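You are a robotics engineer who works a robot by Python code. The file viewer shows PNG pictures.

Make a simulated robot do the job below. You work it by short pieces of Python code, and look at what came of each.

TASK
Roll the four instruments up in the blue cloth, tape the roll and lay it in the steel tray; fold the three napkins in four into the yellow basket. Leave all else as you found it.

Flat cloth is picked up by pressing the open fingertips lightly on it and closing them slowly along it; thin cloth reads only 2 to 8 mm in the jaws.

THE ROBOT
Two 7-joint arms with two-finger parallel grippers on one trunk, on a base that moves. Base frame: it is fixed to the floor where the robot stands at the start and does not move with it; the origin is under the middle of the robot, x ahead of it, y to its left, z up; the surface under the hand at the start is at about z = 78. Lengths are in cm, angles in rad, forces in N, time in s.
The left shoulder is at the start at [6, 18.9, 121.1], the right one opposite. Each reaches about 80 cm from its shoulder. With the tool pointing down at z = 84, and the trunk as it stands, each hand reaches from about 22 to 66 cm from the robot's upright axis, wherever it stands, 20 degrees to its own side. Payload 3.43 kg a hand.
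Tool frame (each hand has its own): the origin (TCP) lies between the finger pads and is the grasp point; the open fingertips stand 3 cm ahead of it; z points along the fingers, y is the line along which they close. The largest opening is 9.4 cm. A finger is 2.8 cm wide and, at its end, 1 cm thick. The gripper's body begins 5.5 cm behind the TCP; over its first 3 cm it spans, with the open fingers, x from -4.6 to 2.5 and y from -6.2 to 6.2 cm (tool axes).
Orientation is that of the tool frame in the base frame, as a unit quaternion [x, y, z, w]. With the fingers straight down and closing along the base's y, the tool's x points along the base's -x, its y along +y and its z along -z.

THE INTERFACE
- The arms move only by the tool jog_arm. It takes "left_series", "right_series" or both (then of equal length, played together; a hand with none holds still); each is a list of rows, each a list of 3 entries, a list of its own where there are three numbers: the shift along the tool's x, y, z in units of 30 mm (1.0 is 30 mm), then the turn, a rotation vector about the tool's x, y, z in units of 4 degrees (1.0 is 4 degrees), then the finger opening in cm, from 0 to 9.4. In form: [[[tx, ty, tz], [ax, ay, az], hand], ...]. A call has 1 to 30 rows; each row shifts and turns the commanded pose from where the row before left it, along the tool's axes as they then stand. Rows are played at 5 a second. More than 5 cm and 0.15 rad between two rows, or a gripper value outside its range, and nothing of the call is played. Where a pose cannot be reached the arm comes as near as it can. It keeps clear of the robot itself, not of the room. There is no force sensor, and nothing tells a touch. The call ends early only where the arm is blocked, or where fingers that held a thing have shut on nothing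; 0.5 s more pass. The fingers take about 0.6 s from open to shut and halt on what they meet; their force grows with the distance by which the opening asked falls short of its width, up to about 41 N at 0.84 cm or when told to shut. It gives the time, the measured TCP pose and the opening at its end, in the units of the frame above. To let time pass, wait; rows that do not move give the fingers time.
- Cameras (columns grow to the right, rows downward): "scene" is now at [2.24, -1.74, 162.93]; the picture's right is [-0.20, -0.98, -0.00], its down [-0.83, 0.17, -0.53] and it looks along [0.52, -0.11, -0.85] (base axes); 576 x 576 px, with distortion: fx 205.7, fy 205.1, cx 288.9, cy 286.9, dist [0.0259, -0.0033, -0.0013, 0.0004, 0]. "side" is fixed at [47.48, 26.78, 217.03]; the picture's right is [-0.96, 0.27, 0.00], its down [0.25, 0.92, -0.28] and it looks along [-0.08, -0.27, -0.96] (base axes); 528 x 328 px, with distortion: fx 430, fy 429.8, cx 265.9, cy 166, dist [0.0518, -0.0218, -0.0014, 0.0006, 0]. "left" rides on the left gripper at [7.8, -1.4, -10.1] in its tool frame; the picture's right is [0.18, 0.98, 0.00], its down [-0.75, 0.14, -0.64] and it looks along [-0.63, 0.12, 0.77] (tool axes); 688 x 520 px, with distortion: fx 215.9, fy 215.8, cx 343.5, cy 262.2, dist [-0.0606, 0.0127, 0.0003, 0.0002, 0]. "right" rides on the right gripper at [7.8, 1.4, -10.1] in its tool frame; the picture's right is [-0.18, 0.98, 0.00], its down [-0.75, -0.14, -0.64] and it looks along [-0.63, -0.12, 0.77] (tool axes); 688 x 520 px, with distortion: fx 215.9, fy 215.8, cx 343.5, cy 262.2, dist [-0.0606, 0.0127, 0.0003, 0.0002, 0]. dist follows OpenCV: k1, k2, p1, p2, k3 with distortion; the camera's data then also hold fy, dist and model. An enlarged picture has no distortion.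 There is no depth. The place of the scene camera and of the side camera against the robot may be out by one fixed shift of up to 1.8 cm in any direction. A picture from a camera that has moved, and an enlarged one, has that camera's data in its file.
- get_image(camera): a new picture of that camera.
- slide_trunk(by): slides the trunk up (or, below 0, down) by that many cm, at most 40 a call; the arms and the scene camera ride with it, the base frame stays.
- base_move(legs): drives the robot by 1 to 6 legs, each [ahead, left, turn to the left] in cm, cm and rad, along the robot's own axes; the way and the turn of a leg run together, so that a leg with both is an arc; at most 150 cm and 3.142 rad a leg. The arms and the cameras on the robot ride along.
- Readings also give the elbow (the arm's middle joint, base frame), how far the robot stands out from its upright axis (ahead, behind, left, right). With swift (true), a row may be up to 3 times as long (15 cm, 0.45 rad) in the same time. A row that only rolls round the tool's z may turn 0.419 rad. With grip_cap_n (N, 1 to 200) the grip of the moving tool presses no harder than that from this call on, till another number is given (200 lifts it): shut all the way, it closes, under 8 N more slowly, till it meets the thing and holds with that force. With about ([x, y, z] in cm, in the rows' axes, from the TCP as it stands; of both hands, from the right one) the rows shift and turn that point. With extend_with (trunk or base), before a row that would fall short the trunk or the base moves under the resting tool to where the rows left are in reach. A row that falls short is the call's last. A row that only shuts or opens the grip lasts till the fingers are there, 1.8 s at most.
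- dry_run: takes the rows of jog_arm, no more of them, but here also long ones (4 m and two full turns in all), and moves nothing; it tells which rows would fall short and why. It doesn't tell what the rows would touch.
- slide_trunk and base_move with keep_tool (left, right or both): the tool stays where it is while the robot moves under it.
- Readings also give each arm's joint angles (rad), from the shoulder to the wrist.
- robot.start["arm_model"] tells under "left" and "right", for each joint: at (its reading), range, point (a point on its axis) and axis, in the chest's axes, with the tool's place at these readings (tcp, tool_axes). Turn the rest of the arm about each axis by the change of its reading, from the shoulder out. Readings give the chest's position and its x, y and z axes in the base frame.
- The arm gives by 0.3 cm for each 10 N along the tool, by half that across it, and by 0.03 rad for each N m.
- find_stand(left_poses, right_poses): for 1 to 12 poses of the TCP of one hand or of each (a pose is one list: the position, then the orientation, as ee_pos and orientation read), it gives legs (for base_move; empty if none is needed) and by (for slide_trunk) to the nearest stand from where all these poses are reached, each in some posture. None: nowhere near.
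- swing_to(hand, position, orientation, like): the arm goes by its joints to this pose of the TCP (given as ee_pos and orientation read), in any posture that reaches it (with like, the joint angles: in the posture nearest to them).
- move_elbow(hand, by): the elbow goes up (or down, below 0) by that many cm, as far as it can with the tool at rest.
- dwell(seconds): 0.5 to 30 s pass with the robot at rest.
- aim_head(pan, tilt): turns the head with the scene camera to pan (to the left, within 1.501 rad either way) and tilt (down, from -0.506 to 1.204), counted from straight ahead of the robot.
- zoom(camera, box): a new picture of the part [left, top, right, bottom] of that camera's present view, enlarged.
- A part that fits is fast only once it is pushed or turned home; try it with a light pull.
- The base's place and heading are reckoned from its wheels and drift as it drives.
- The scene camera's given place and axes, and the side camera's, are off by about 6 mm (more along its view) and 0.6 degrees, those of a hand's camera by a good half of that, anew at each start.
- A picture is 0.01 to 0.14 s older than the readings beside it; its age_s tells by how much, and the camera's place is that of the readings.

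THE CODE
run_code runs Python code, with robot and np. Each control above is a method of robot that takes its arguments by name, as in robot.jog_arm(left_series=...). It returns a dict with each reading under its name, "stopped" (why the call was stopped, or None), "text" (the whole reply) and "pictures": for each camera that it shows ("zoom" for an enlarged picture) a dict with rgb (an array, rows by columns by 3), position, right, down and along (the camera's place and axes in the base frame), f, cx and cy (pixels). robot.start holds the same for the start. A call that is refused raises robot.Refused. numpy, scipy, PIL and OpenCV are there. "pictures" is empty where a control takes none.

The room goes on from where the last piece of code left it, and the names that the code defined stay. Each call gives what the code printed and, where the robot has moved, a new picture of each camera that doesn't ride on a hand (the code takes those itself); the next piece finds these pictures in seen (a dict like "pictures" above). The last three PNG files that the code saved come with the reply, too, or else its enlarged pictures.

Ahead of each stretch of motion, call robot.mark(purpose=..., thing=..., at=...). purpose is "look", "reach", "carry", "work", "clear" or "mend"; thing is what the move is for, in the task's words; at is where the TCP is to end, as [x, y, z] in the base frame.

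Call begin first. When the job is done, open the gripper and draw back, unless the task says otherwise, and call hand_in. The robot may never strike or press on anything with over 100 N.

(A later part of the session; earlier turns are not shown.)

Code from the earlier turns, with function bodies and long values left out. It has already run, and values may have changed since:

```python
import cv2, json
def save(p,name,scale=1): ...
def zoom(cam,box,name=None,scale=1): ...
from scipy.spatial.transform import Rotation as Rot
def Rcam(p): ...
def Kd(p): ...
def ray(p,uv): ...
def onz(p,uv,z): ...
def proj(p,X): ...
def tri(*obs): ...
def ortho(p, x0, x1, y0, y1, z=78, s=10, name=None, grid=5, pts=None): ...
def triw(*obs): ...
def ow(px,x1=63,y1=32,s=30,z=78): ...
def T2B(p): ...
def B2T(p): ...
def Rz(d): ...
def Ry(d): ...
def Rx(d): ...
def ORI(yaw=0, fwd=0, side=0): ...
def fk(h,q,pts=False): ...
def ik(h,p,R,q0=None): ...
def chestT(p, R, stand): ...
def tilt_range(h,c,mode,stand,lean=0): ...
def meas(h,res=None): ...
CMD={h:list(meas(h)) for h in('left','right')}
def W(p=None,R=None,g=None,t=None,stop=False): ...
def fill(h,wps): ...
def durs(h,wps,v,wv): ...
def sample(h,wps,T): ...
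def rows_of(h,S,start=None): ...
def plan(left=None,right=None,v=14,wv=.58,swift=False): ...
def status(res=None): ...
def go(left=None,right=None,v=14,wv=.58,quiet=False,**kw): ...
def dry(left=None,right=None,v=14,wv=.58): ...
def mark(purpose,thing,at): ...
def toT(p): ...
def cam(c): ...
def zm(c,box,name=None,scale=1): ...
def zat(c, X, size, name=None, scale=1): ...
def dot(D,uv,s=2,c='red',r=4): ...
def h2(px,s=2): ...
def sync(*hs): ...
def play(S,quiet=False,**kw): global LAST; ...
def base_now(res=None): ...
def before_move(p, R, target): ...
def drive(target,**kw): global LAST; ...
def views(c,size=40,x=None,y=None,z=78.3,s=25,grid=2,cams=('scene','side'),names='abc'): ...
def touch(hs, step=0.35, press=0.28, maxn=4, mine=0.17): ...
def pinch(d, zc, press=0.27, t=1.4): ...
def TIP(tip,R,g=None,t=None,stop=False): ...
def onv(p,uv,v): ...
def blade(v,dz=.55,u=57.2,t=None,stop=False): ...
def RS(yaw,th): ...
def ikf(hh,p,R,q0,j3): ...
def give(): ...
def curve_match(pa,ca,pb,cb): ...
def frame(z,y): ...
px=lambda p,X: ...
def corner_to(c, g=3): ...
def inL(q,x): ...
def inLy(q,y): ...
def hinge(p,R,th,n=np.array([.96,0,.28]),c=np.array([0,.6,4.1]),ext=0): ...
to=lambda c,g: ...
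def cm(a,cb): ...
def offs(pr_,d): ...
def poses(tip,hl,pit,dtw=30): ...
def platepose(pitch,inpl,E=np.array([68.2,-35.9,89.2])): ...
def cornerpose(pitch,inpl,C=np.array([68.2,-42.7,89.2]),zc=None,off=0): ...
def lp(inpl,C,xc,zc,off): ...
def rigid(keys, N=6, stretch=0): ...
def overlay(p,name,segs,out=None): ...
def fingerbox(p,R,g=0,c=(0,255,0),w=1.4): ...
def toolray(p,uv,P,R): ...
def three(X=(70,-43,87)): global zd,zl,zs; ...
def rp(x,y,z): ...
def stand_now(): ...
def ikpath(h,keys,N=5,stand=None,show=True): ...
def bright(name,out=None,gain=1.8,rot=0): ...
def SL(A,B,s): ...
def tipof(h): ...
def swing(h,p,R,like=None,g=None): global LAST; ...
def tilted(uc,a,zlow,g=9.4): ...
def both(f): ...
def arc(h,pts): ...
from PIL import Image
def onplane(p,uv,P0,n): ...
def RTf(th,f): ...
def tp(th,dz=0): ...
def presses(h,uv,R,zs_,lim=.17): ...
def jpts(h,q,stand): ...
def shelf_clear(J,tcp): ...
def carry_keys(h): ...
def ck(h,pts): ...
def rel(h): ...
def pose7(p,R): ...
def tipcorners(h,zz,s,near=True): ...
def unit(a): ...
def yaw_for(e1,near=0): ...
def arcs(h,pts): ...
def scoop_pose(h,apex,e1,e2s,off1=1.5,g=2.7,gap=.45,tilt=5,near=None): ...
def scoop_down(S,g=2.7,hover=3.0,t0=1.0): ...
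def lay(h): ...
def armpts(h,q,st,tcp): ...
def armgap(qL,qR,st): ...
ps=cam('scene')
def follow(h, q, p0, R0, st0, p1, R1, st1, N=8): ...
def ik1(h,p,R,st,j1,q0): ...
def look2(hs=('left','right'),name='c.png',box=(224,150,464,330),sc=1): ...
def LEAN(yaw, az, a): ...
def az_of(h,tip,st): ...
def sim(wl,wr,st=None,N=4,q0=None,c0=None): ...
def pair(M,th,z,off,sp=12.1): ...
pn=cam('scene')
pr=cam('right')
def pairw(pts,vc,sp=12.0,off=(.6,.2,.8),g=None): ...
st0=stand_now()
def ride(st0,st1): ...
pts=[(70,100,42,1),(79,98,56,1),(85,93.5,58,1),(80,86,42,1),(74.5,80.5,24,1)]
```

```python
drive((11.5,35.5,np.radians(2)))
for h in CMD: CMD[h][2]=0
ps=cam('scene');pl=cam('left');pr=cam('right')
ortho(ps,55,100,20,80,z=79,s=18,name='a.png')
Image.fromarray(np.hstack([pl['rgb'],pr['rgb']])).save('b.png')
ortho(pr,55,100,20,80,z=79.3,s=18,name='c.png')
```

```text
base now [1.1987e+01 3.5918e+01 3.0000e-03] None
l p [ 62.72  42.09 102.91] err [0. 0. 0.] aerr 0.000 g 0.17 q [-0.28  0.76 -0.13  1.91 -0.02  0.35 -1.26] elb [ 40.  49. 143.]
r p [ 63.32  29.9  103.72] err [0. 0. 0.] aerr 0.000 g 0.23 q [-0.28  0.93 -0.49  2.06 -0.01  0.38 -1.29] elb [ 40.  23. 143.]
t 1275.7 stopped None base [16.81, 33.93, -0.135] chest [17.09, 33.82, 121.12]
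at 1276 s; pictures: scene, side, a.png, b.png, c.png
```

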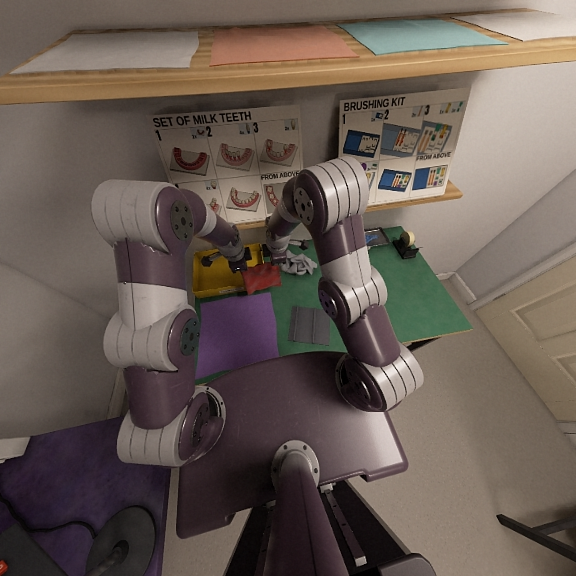

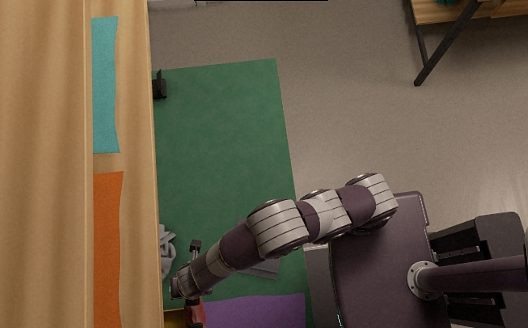

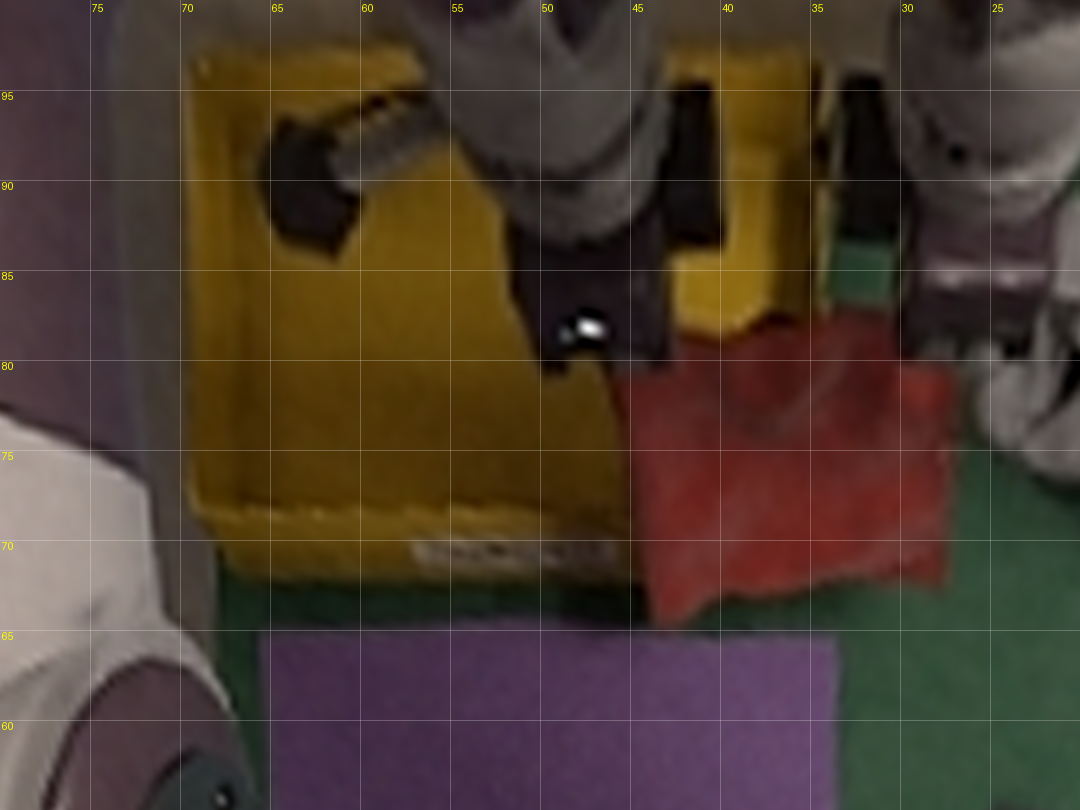

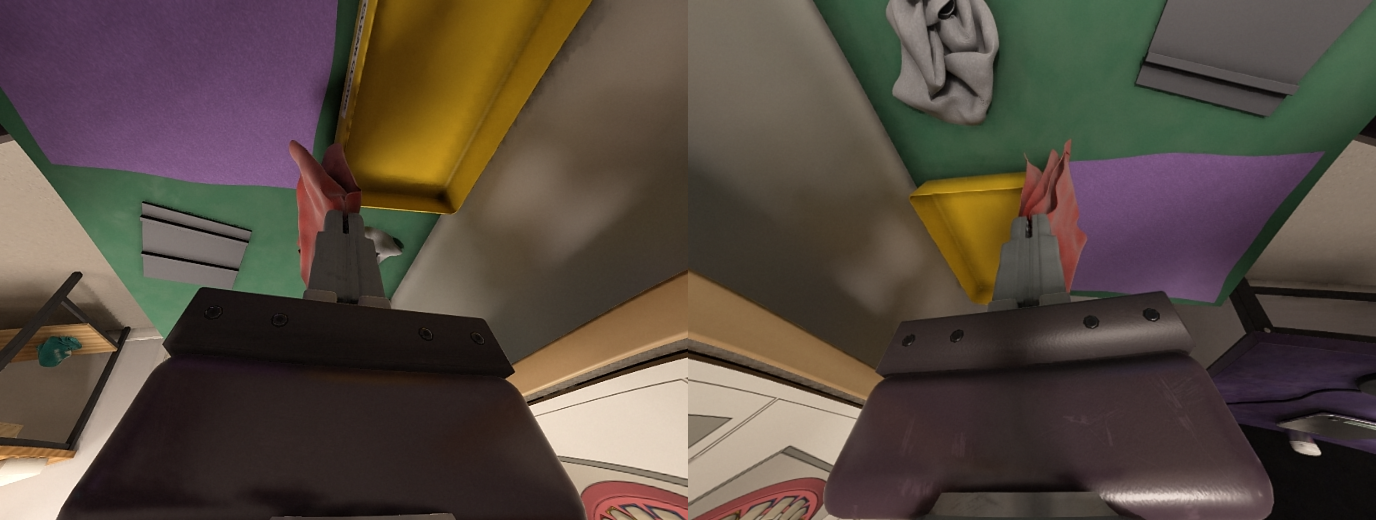

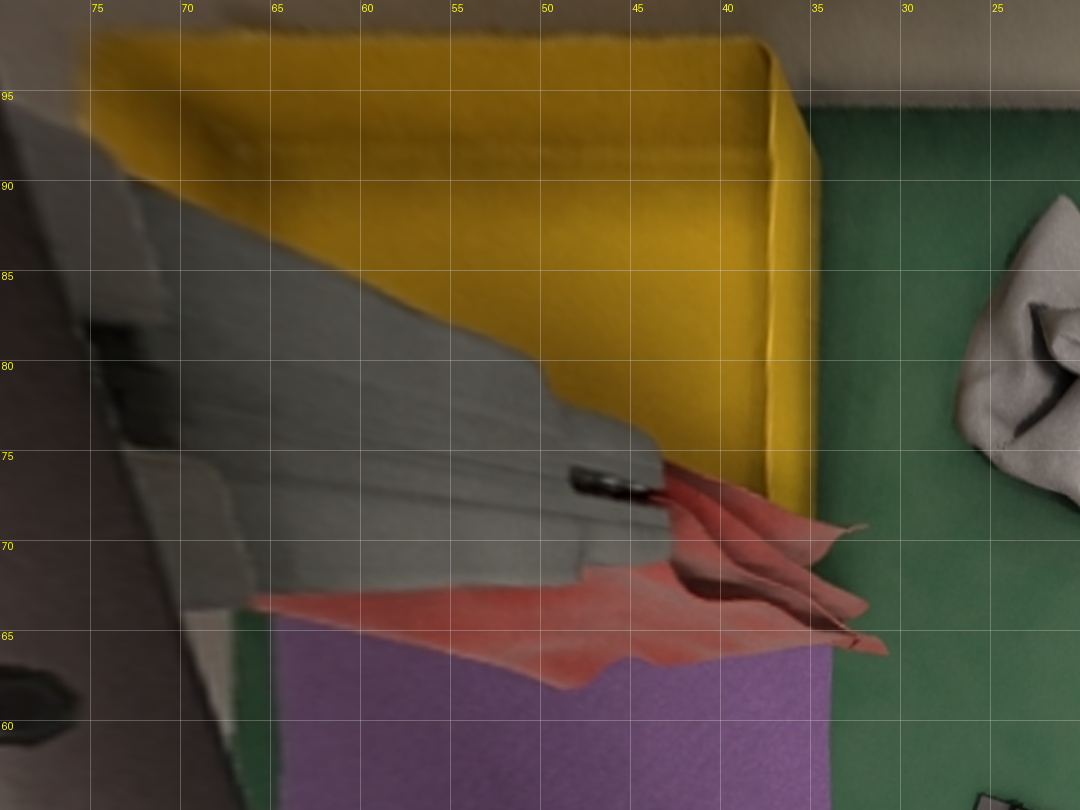

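```python
def pairw(pts,vc,sp=12.0,off=(.6,.2,.8),g=None):
    wl=[];wr=[]
    for u,z,a,sd,t in pts:
        RL=ORI(-90,a);RR=ORI(90,a)
        RL=Rot.from_rotvec(np.radians(sd)*RL[:,1]*np.sign(RL[0,1])).as_matrix()@RL;RR=Rot.from_rotvec(np.radians(sd)*RR[:,1]*np.sign(RR[0,1])).as_matrix()@RR
        wl.append(TIP([u,vc+sp/2,z],RL,g,t=t));wr.append(TIP([u+off[0],vc-sp/2+off[1],z+off[2]],RR,g,t=t))
    return wl,wr
def prof(u,z,a):
    # clearance of the hand's outline to the shelf and to the basket's near rim
    d=np.array([-np.sin(np.radians(a)),np.cos(np.radians(a))]);n=np.array([d[1],-d[0]]);P=[]
    for s,w in [(s,1.2+.17*s) for s in np.arange(0,8.5,.5)]+[(s,6.4) for s in np.arange(8.5,15.6,.5)]+[(s,4.7) for s in np.arange(15.5,25,.5)]:
        for k in np.linspace(-1,1,21): P.append(np.array([u,z])+s*d+k*w*n)
    P=np.array(P);sh=np.hypot(np.maximum(73.6-P[:,0],0),np.maximum(109.5-P[:,1],0)).min();rim=np.hypot(np.maximum(np.abs(P[:,0]-67.6)-.4,0),np.maximum(P[:,1]-84.8,0)).min()
    return round(sh,1),round(rim,1)
pin=[(65,101.5,30,3,1.0),(70.5,100,47,6,1.0),(76.5,96.5,60,6,.8),(85.5,95,64,6,1.0)]
pdr=[(84,92,56,6,.6),(80.5,90,46,6,.6),(77,86.5,34,6,.6),(74,82.8,20,6,.6),(72.8,80.3,11,6,.6)]
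for p in pin+pdr: print(p,prof(*p[:3]))
wl,wr=pairw(pin+pdr,47);wl[0],wr[0]=[x[0] for x in pairw(pin[:1],43)]
print(wl[-1]['R'][:,2],wr[-1]['R'][:,2])
sim(wl,wr);r_=dry(left=wl,right=wr)
```

```text
(65, 101.5, 30, 3, 1.0) (np.float64(7.3), np.float64(16.4))
(70.5, 100, 47, 6, 1.0) (np.float64(5.0), np.float64(14.4))
(76.5, 96.5, 60, 6, 0.8) (np.float64(3.4), np.float64(10.5))
(85.5, 95, 64, 6, 1.0) (np.float64(2.0), np.float64(10.4))
(84, 92, 56, 6, 0.6) (np.float64(3.5), np.float64(8.5))
(80.5, 90, 46, 6, 0.6) (np.float64(4.1), np.float64(6.8))
(77, 86.5, 34, 6, 0.6) (np.float64(5.3), np.float64(5.2))
(74, 82.8, 20, 6, 0.6) (np.float64(4.1), np.float64(3.0))
(72.8, 80.3, 11, 6, 0.6) (np.float64(4.3), np.float64(1.7))
[ 0.18976372  0.10452846 -0.97624973] [ 0.18976372  0.10452846 -0.97624973]
L [-0.2   0.22  0.77  1.58 -1.13  0.17 -0.28] 0.0 R [-0.48  0.9  -0.41  2.08 -1.16  0.2  -0.  ] 0.0 gap 2.7 shelf [np.float64(11.5), np.float64(10.6)]
L [-0.12 -0.05  1.62  0.83 -1.9   0.2   0.42] 0.0 R [-0.54  1.08 -0.41  2.   -2.36  0.41  1.21] 0.0 gap 2.7 shelf [np.float64(9.1), np.float64(8.1)]
L [-0.11  0.35  1.61  0.48 -2.6   0.4   1.12] 0.0 R [-0.5   1.32 -0.41  1.79 -2.58  0.66  1.37] 0.0 gap 2.7 shelf [np.float64(9.8), np.float64(8.8)]
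L [-0.1   0.87  1.16  0.28 -2.55  0.34  1.05] 0.0 R [-0.43  1.57 -0.41  1.28 -2.5   0.48  1.18] 0.0 gap 2.7 shelf [np.float64(7.8), np.float64(6.8)]
L [-0.09  0.89  1.05  0.44 -2.42  0.27  0.92] 0.0 R [-0.43  1.56 -0.39  1.26 -2.35  0.35  1.05] 0.0 gap 2.7 shelf [np.float64(8.7), np.float64(7.7)]
L [-0.1   0.84  0.9   0.74 -2.23  0.22  0.74] 0.0 R [-0.43  1.48 -0.33  1.32 -2.07  0.24  0.82] 0.0 gap 2.7 shelf [np.float64(9.2), np.float64(8.3)]
L [-0.1   1.03  0.45  1.14 -1.9   0.17  0.41] 0.0 R [-0.43  1.44 -0.23  1.26 -1.01  0.16 -0.21] 0.0 gap 2.7 shelf [np.float64(10.1), np.float64(9.1)]
L [-0.09  1.37 -0.13  1.37 -0.61  0.24 -0.89] 0.0 R [-0.41  1.54 -0.24  1.08 -0.1   0.41 -1.08] 0.0 gap 2.6 shelf [np.float64(9.0), np.float64(8.0)]
L [-0.09  1.49 -0.18  1.2  -0.27  0.46 -1.24] 0.0 R [-0.4   1.71 -0.27  0.79  0.04  0.7  -1.21] 0.0 gap 2.6 shelf [np.float64(8.2), np.float64(7.2)]
34 rows; every row is in reach
at 1277 s; pictures: scene, side
```

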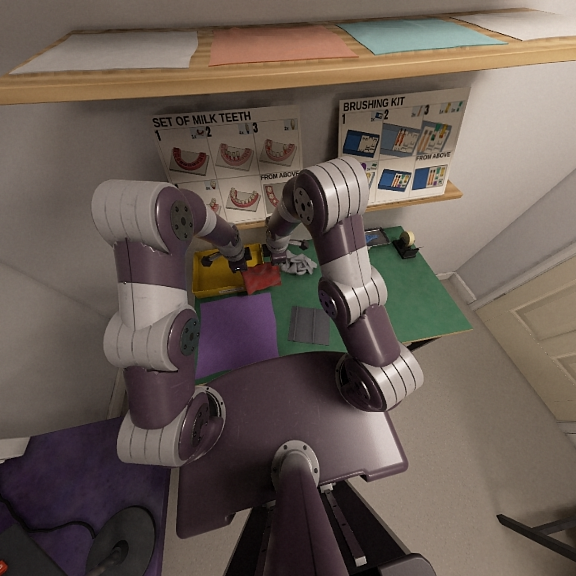

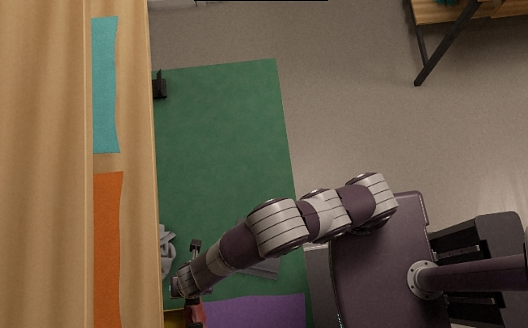

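```python
pin=[(65,101.5,30,3,1.0),(70.5,100.3,46,7,1.0),(76.5,96.8,57,7,.8),(85.5,95,64,7,1.2)]
wl,wr=pairw(pin,47);wl[0],wr[0]=[x[0] for x in pairw(pin[:1],43)]
r_=dry(left=wl,right=wr);assert 'every row' in r_['text']
go(left=wl,right=wr)
pl=cam('left');pr=cam('right');ps=cam('scene')
def upright(p,name=None,size=(688,520),f=330,look=None,up=(0,0,1)):
    # picture re-projected to an upright virtual camera looking at the point 'look'
    a=np.array(look,float)-p['position'];a/=np.linalg.norm(a);r=np.cross(a,up);r/=np.linalg.norm(r);d=np.cross(a,r)
    X,Y=np.meshgrid((np.arange(size[0])-size[0]/2)/f,(np.arange(size[1])-size[1]/2)/f)
    P=p['position']+10*(a+X.reshape(-1,1)*r+Y.reshape(-1,1)*d);uv=proj(p,P).reshape(size[1],size[0],2).astype(np.float32)
    im=cv2.remap(p['rgb'],uv[...,0],uv[...,1],cv2.INTER_CUBIC)
    if name: Image.fromarray(im).save(name)
    return im
Image.fromarray(np.hstack([pl['rgb'],pr['rgb']])).save('b.png')
Image.fromarray(np.hstack([upright(pl,look=[84,52,86],f=450),upright(pr,look=[84,42,86],f=450)])).save('a.png')
zat('scene',[82,48,85],45,'c.png');
```

```text
20 rows; every row is in reach
l p [82.85 52.8  96.3 ] err [ 0.03  0.16 -0.01] aerr 0.004 g 0.17 q [-0.11  0.86  1.17  0.31 -2.51  0.37  1.02] elb [ 42.  52. 122.]
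r p [83.45 40.99 97.03] err [ 0.02  0.15 -0.08] aerr 0.004 g 0.23 q [-0.42  1.51 -0.33  1.29 -2.57  0.5   1.24] elb [ 47.  30. 125.]
t 1281.3 stopped None base [16.81, 33.92, -0.135] chest [17.2, 34.05, 121.36]
at 1283 s; pictures: scene, side, b.png, a.png, c.png
```

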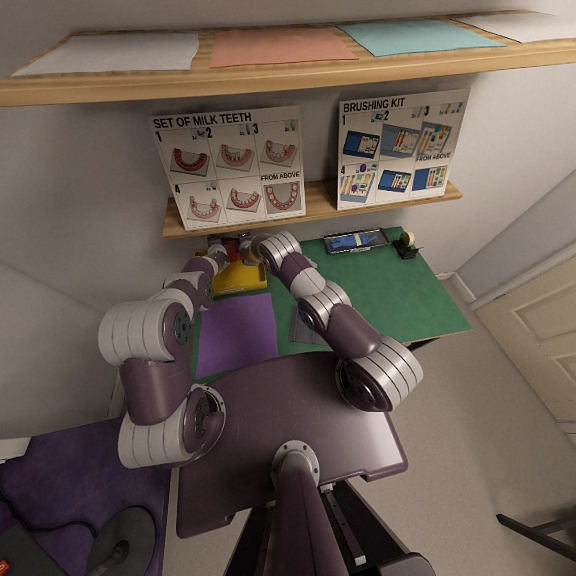

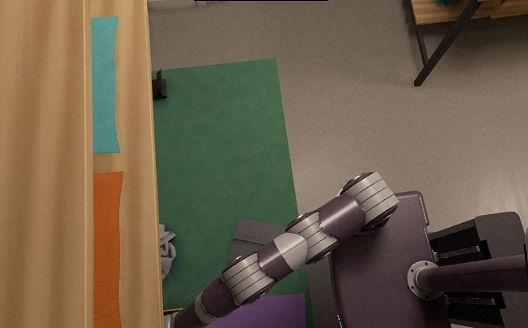

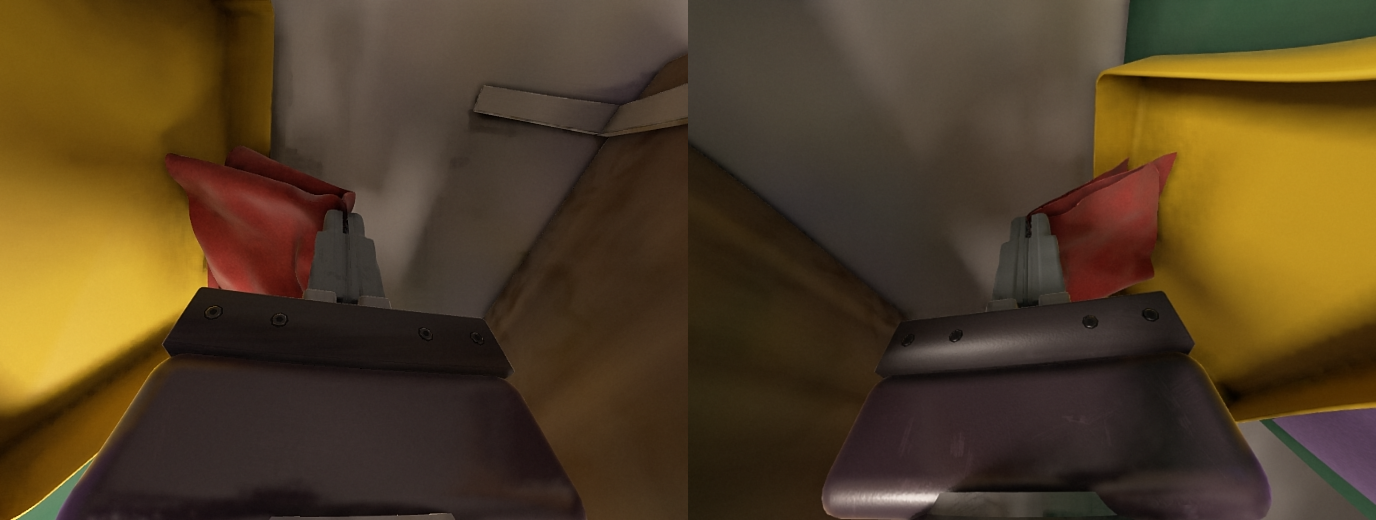

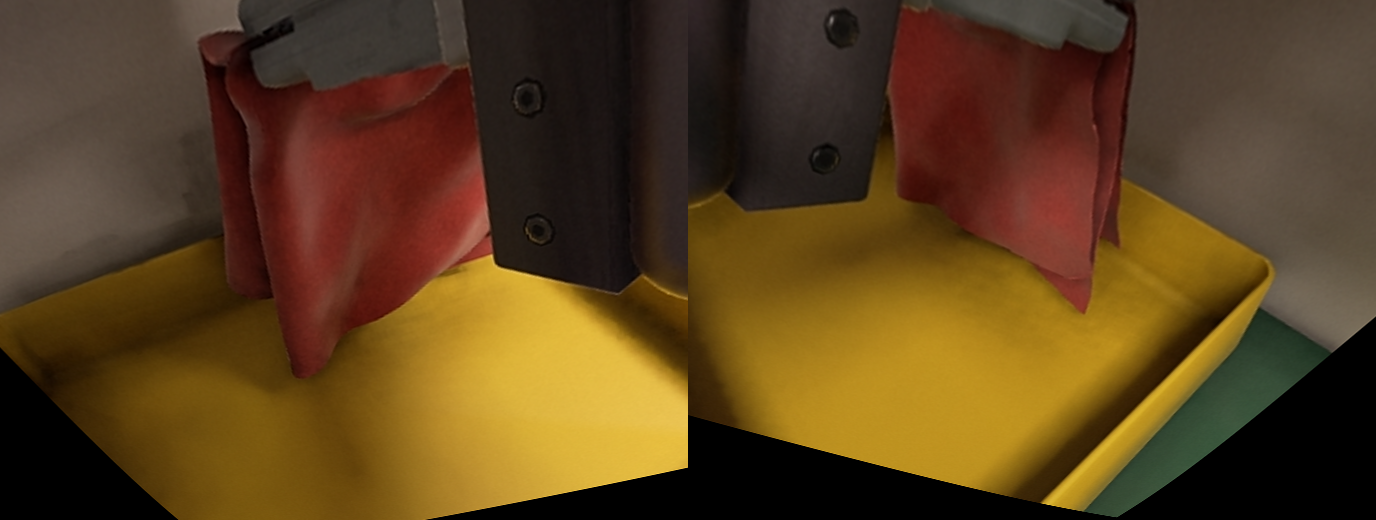

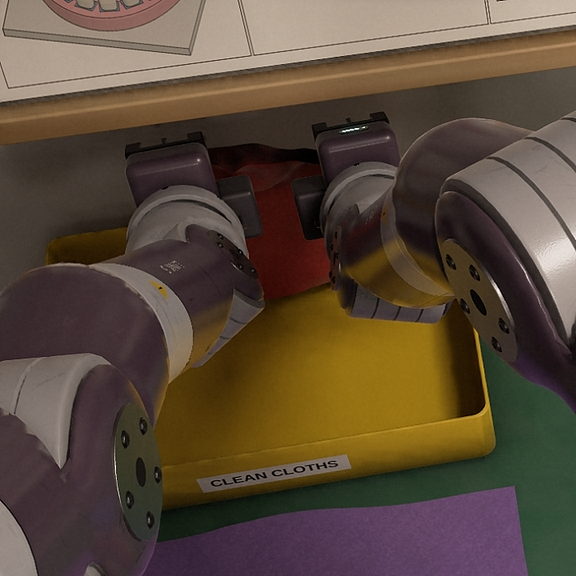

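```python
def onv(p,uv,v):
    d=np.squeeze(ray(p,uv));o=np.array(p['position']);return o+d*(v-o[1])/d[1]
for v in (54,55): print('L near',onv(pl,(167,156),v).round(1),'L far',onv(pl,(232,152),v).round(1))
for v in (39,40): print('R near',onv(pr,(488,153),v).round(1),'R far',onv(pr,(440,158),v).round(1))
print('R sees left corner',[onv(pr,(465,277),v).round(1) for v in (54,55,56)])
print('floor',onz(pl,(225,100),78.3).round(1),onz(pr,(1120-688,150),79.1).round(1))
```

```text
L near [86.  54.  75.1] L far [94.6 54.  74.3]
L near [83.4 55.  79.9] L far [90.3 55.  79.2]
R near [84.  39.  85.2] R far [85.7 39.  87.7]
R near [85.3 40.  83.1] R far [87.3 40.  86. ]
R sees left corner [array([83.9, 54. , 82.9]), array([84.3, 55. , 82.2]), array([84.8, 56. , 81.4])]
floor [90.7 59.6 78.3] [95.1 43.4 79.1]
at 1283 s; pictures: none, as the robot has not moved
```

```python
off=np.array([.6,.2,.8]);prL=dict(pr);prL['position']=np.array(pr['position'])-off
print('left corner',tri((pl,(167,156)),(prL,(465,277))))
print('right corner',tri((pl,(209,287)),(prL,(488,153))))
a=bright(pl['rgb']) if False else pl['rgb']
Image.fromarray(np.hstack([pl['rgb'][120:320,140:380],pr['rgb'][120:320,300:540]])).resize((1440,600),Image.LANCZOS).save('a.png')
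print(pl['position'],prL['position'])
```

```text
left corner (array([83.43, 55.15, 80.86]), array([0.52, 0.52]))
right corner (array([85.23, 40.54, 80.39]), array([0.59, 0.59]))
[72.33920068 59.20451119 99.97      ] [74.10116815 31.94231598 98.87      ]
at 1283 s; pictures: a.png
```

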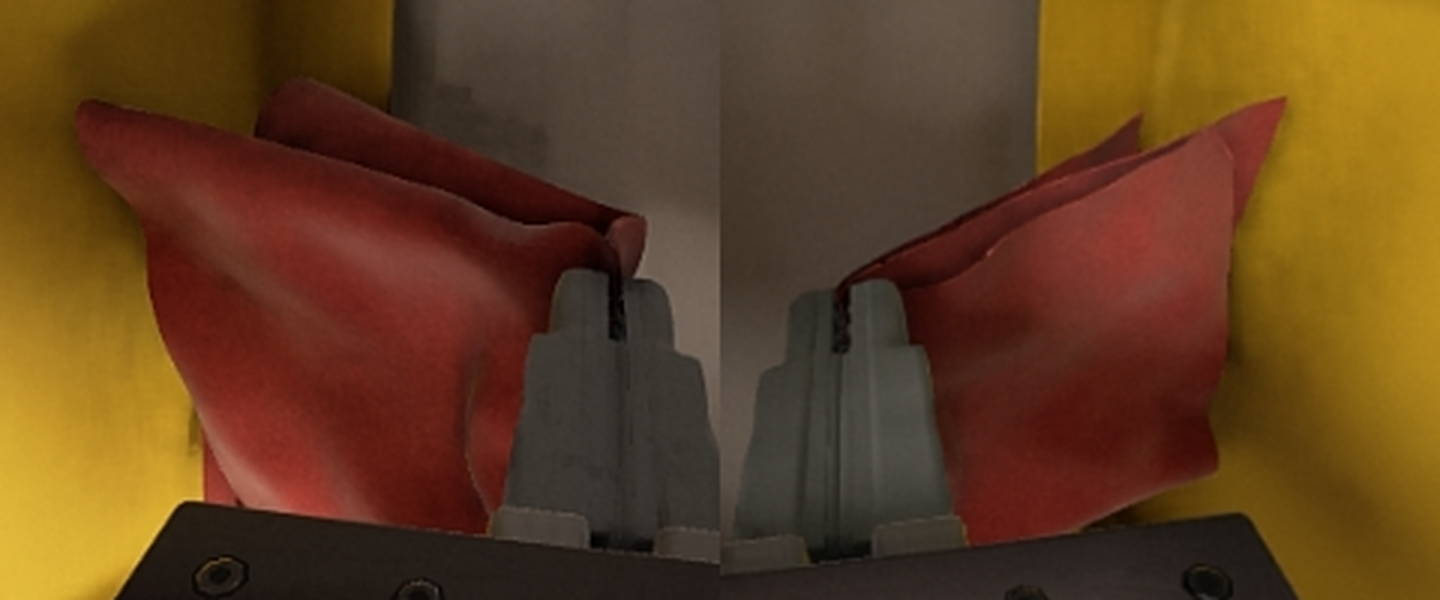

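```python
pdr=[(88.5,93.7,67,7,.8),(86.6,92.3,60,7,.6),(82.5,90.6,49,7,.6),(78.5,87.6,36,7,.8)]
for p in pdr: print(p,prof(*p[:3]))
wl,wr=pairw(pdr,47)
r_=dry(left=wl,right=wr);assert 'every row' in r_['text']
go(left=wl,right=wr)
pl=cam('left');pr=cam('right')
Image.fromarray(np.hstack([pl['rgb'],pr['rgb']])).save('b.png')
Image.fromarray(np.hstack([upright(pl,look=[82,52,82],f=450),upright(pr,look=[82,42,82],f=450)])).save('a.png')
```

```text
(88.5, 93.7, 67, 7, 0.8) (np.float64(3.9), np.float64(9.8))
(86.6, 92.3, 60, 7, 0.6) (np.float64(3.7), np.float64(9.4))
(82.5, 90.6, 49, 7, 0.6) (np.float64(3.7), np.float64(7.6))
(78.5, 87.6, 36, 7, 0.8) (np.float64(4.2), np.float64(5.9))
14 rows; every row is in reach
l p [76.85 52.84 90.  ] err [ 0.1   0.21 -0.01] aerr 0.003 g 0.17 q [-0.1   1.    0.49  1.09 -1.89  0.19  0.41] elb [ 47.  52. 128.]
r p [77.32 40.96 90.83] err [-0.03  0.12  0.02] aerr 0.005 g 0.23 q [-0.42  1.42 -0.22  1.26 -1.19  0.14 -0.04] elb [ 47.  30. 126.]
t 1286.4 stopped None base [16.81, 33.93, -0.135] chest [17.2, 34.04, 121.21]
at 1286 s; pictures: scene, side, b.png, a.png
```

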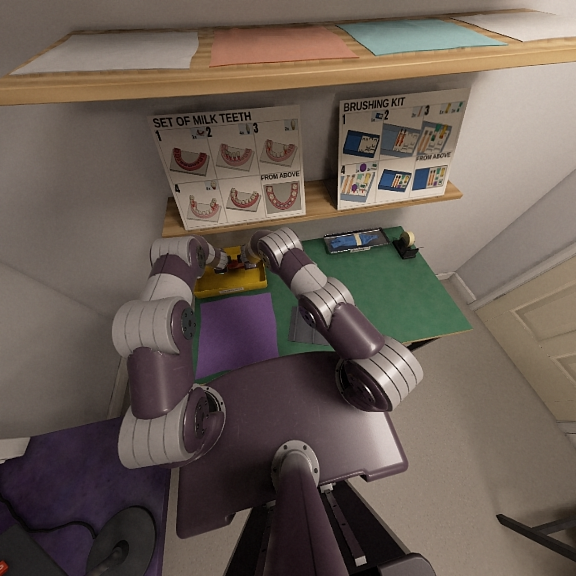

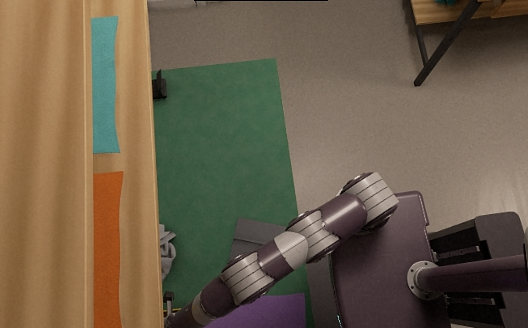

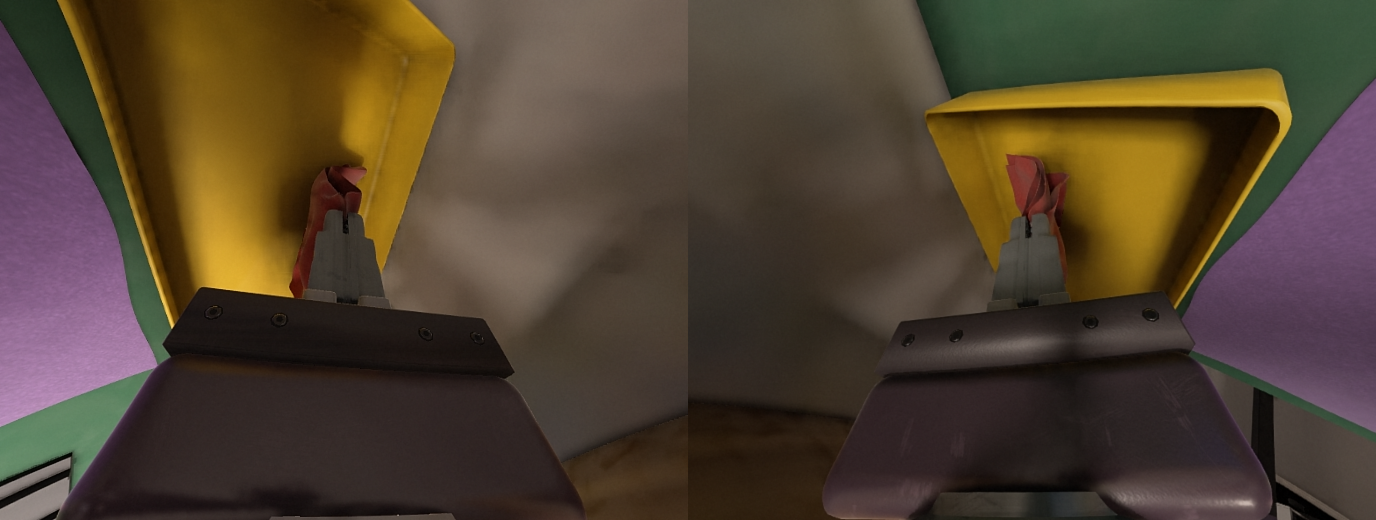

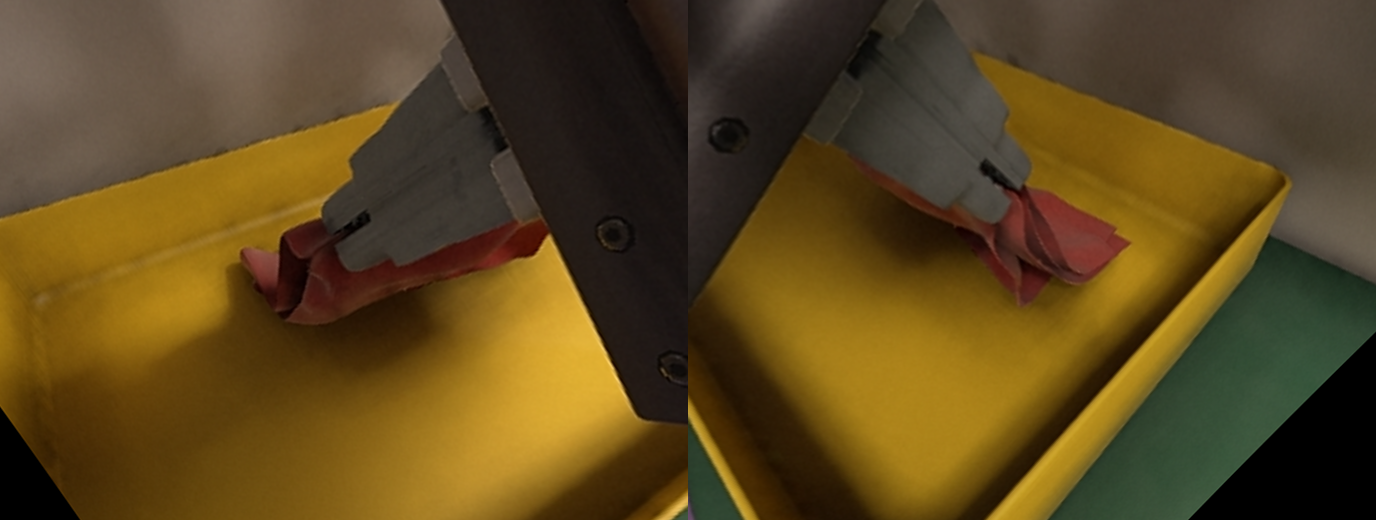

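```python
print(onz(pl,(365,170),78.8).round(1),onz(pr,(1008-688,156),79.3).round(1),onz(pr,(1067-688,174),79.3).round(1))
pdr=[(75,83.6,22,7,.8),(72.8,80.3,12,7,.8)]
wl,wr=pairw(pdr,47)
r_=dry(left=wl,right=wr);assert 'every row' in r_['text']
go(left=wl,right=wr)
pl=cam('left');pr=cam('right')
look2(box=(234,90,534,315))
Image.fromarray(np.hstack([np.array(ortho(pl,64,94,34,62,z=78.8,s=24,grid=2)),np.array(ortho(pr,64,94,34,62,z=79.6,s=24,grid=2))])).save('a.png')
```

```text
[88.1 55.4 78.8] [88.6 40.7 79.3] [81.3 42.  79.3]
8 rows; every row is in reach
l p [72.26 52.82 83.19] err [ 0.07  0.19 -0.02] aerr 0.001 g 0.17 q [-0.1   1.48 -0.2   1.26 -0.35  0.42 -1.15] elb [ 50.  52. 124.]
r p [72.78 40.94 83.97] err [ 0.    0.11 -0.04] aerr 0.006 g 0.23 q [-0.4   1.64 -0.25  0.92  0.05  0.6  -1.22] elb [ 48.  30. 120.]
t 1288.9 stopped None base [16.81, 33.92, -0.135] chest [17.22, 34.03, 121.21]
at 1289 s; pictures: scene, side, c.png, a.png
```

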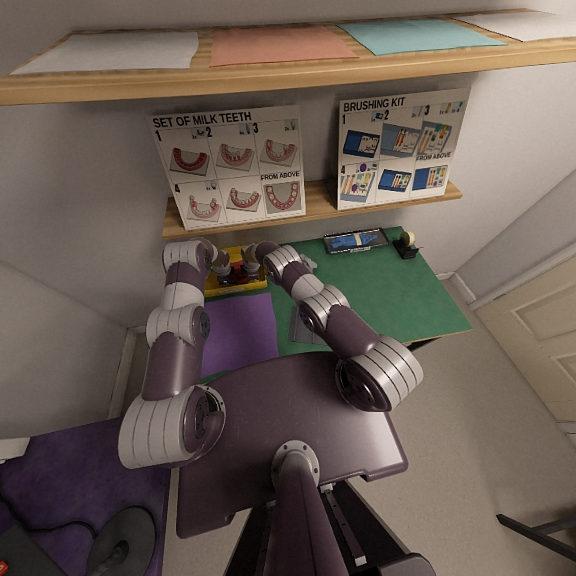

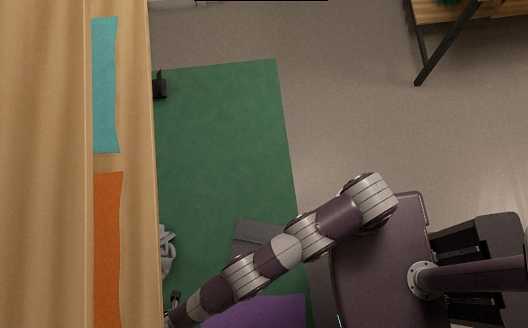

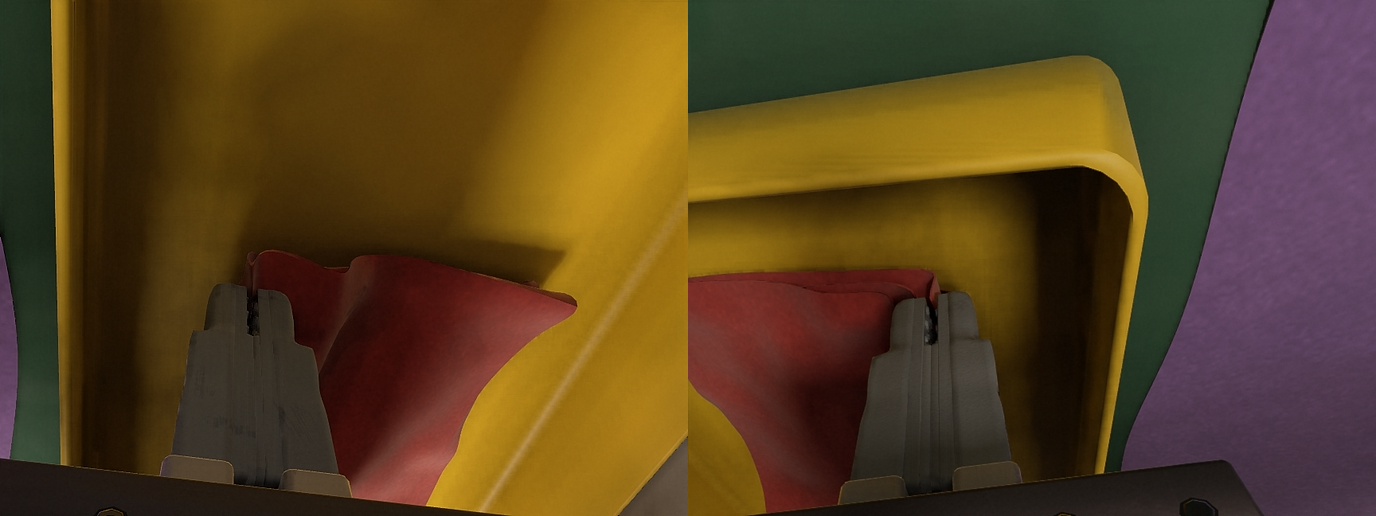

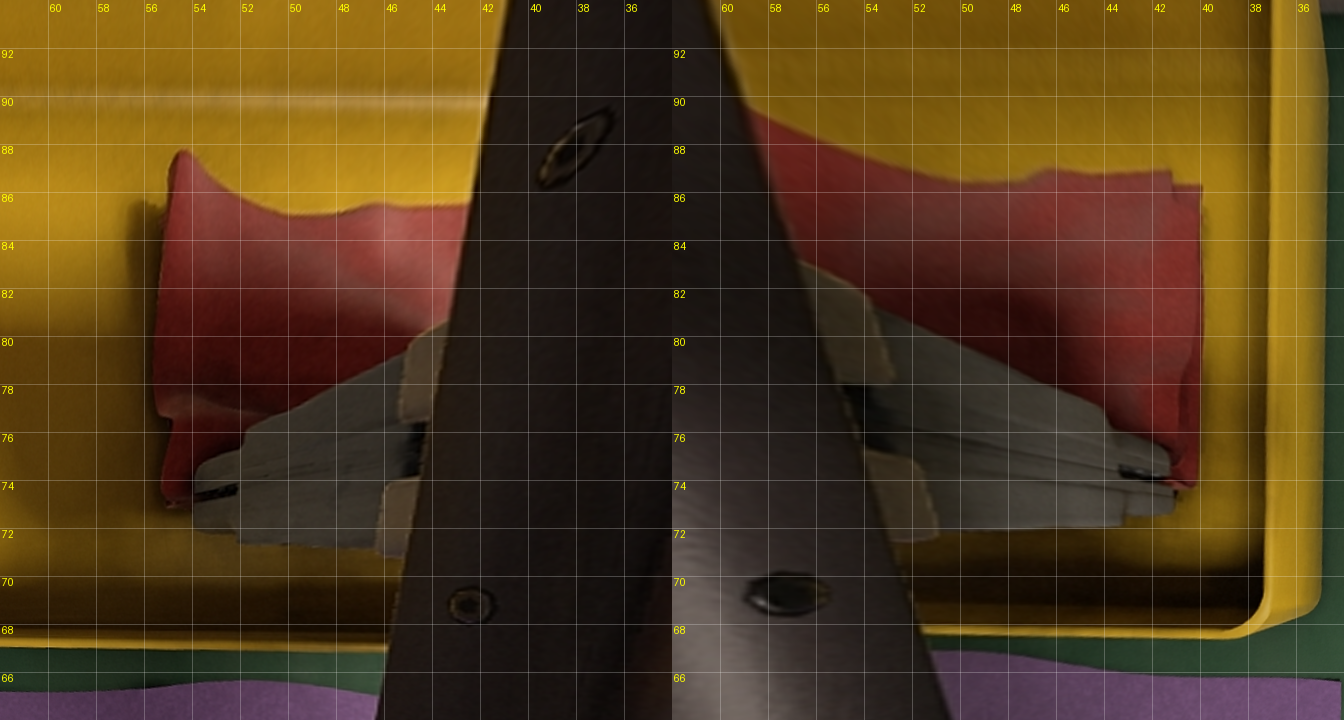

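```python
mark('clear','red napkin',[68,47,93])
wl,wr=pairw([(72.4,80.2,12,7,.6)],47,g=1.8)
a,b=pairw([(72.1,82.5,12,7,.6),(71.3,87.5,14,7,.8)],47,g=1.8);wl+=a;wr+=b
wl.append(TIP([68.5,57,89.5],ORI(-90,12,6),2.6,t=.8));wr.append(TIP([69,35,90.3],ORI(90,12,0),2.6,t=.8))
r_=dry(left=wl,right=wr);assert 'every row' in r_['text']
go(left=wl,right=wr)
pl=cam('left');pr=cam('right')
Image.fromarray(np.hstack([np.array(ortho(pl,62,94,34,62,z=78.8,s=24,grid=2)),np.array(ortho(pr,62,94,34,62,z=79.6,s=24,grid=2))])).save('a.png')
zat('scene',[79,48,80],36,'c.png');
```

```text
14 rows; every row is in reach
l p [67.88 56.95 92.35] err [ 0.    0.26 -0.07] aerr 0.004 g 2.64 q [-0.01  1.1  -0.14  1.67 -0.35  0.3  -1.25] elb [ 47.  55. 134.]
r p [68.37 35.1  93.26] err [-0.    0.1   0.03] aerr 0.002 g 2.67 q [-0.37  1.17 -0.16  1.48 -0.17  0.46 -1.06] elb [ 46.  28. 133.]
t 1292.5 stopped None base [16.81, 33.92, -0.135] chest [17.19, 34.05, 121.21]
at 1293 s; pictures: scene, side, a.png, c.png
```

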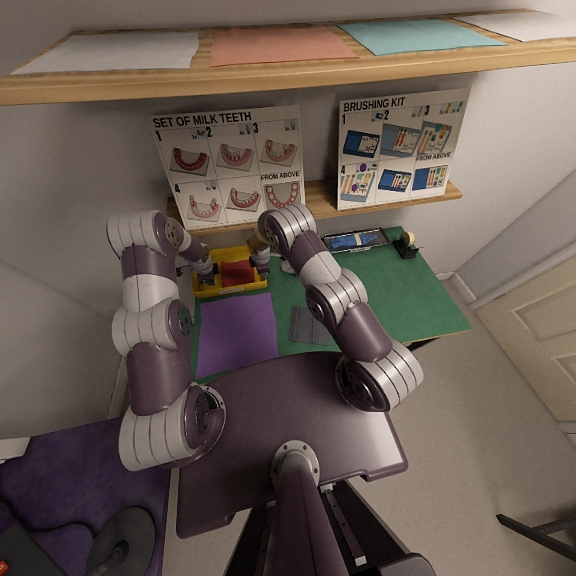

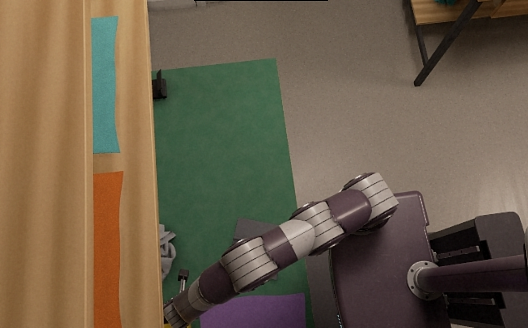

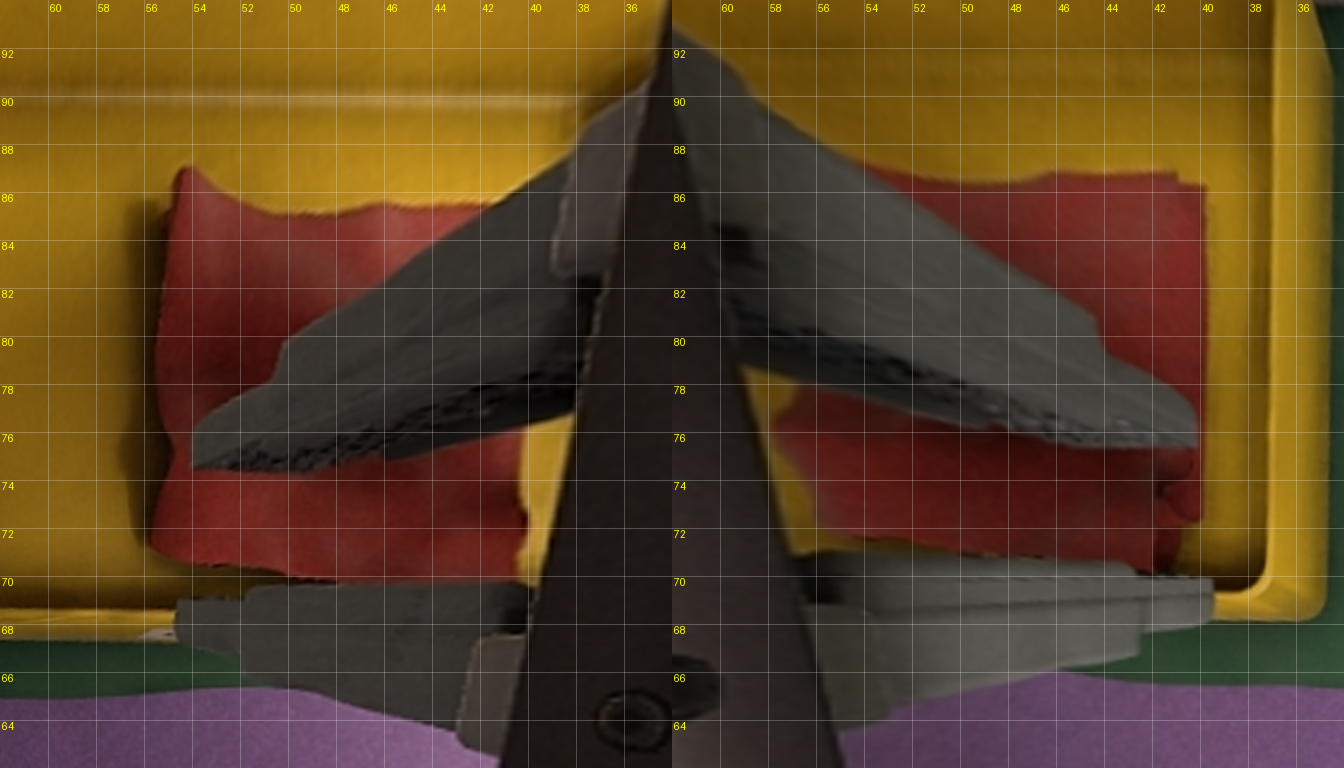

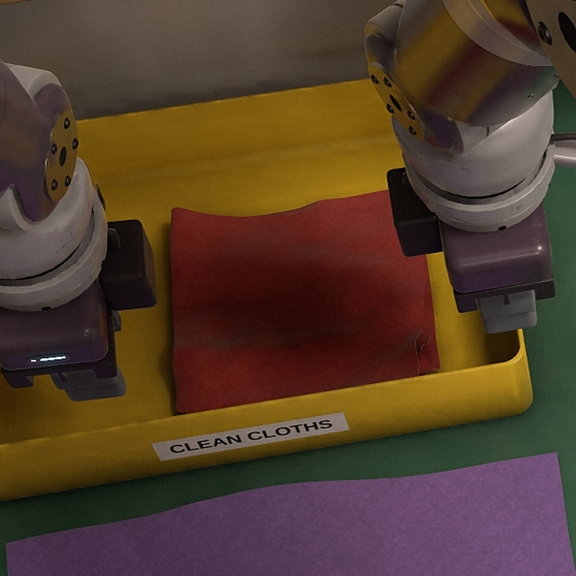

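```python
mark('reach','purple napkin',[63,49,81])
drive((5.3,40.7,0))
for h in CMD: CMD[h][2]=2.6
wl=[TIP([62.3,63.3,84.5],ORI(-90,0,0),2.6,t=1.0)];wr=[TIP([62.9,35.5,85.3],ORI(90,0,0),2.6,t=1.0)]
r_=dry(left=wl,right=wr);assert 'every row' in r_['text']
go(left=wl,right=wr)
pl=cam('left');pr=cam('right')
ortho(pl,27,72,28,72,z=77.9,s=23,name='a.png',grid=2);ortho(pr,27,72,28,72,z=78.75,s=23,name='b.png',grid=2)
```

```text
base now [ 4.9360e+00  4.0604e+01 -1.0000e-03] None
l p [61.24 61.46 92.36] err [0. 0. 0.] aerr 0.000 g 2.64 q [-0.01  1.11 -0.14  1.67 -0.35  0.3  -1.26] elb [ 41.  60. 135.]
r p [61.66 39.67 93.13] err [0. 0. 0.] aerr 0.000 g 2.67 q [-0.37  1.18 -0.16  1.47 -0.18  0.47 -1.05] elb [ 39.  33. 133.]
t 1294.2 stopped None base [10.47, 39.54, -0.139] chest [11.15, 39.73, 121.21]
5 rows; every row is in reach
l p [62.24 63.23 87.51] err [-0.06 -0.07  0.01] aerr 0.004 g 2.64 q [ 0.07  1.36 -0.19  1.31  0.    0.65 -1.65] elb [ 43.  62. 128.]
r p [62.86 35.49 88.34] err [-0.04 -0.01  0.04] aerr 0.003 g 2.67 q [-0.26  1.41 -0.19  1.16  0.    0.77 -1.31] elb [ 42.  30. 126.]
t 1295.6 stopped None base [10.48, 39.53, -0.139] chest [11.18, 39.73, 121.22]
at 1296 s; pictures: scene, side, a.png, b.png
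```

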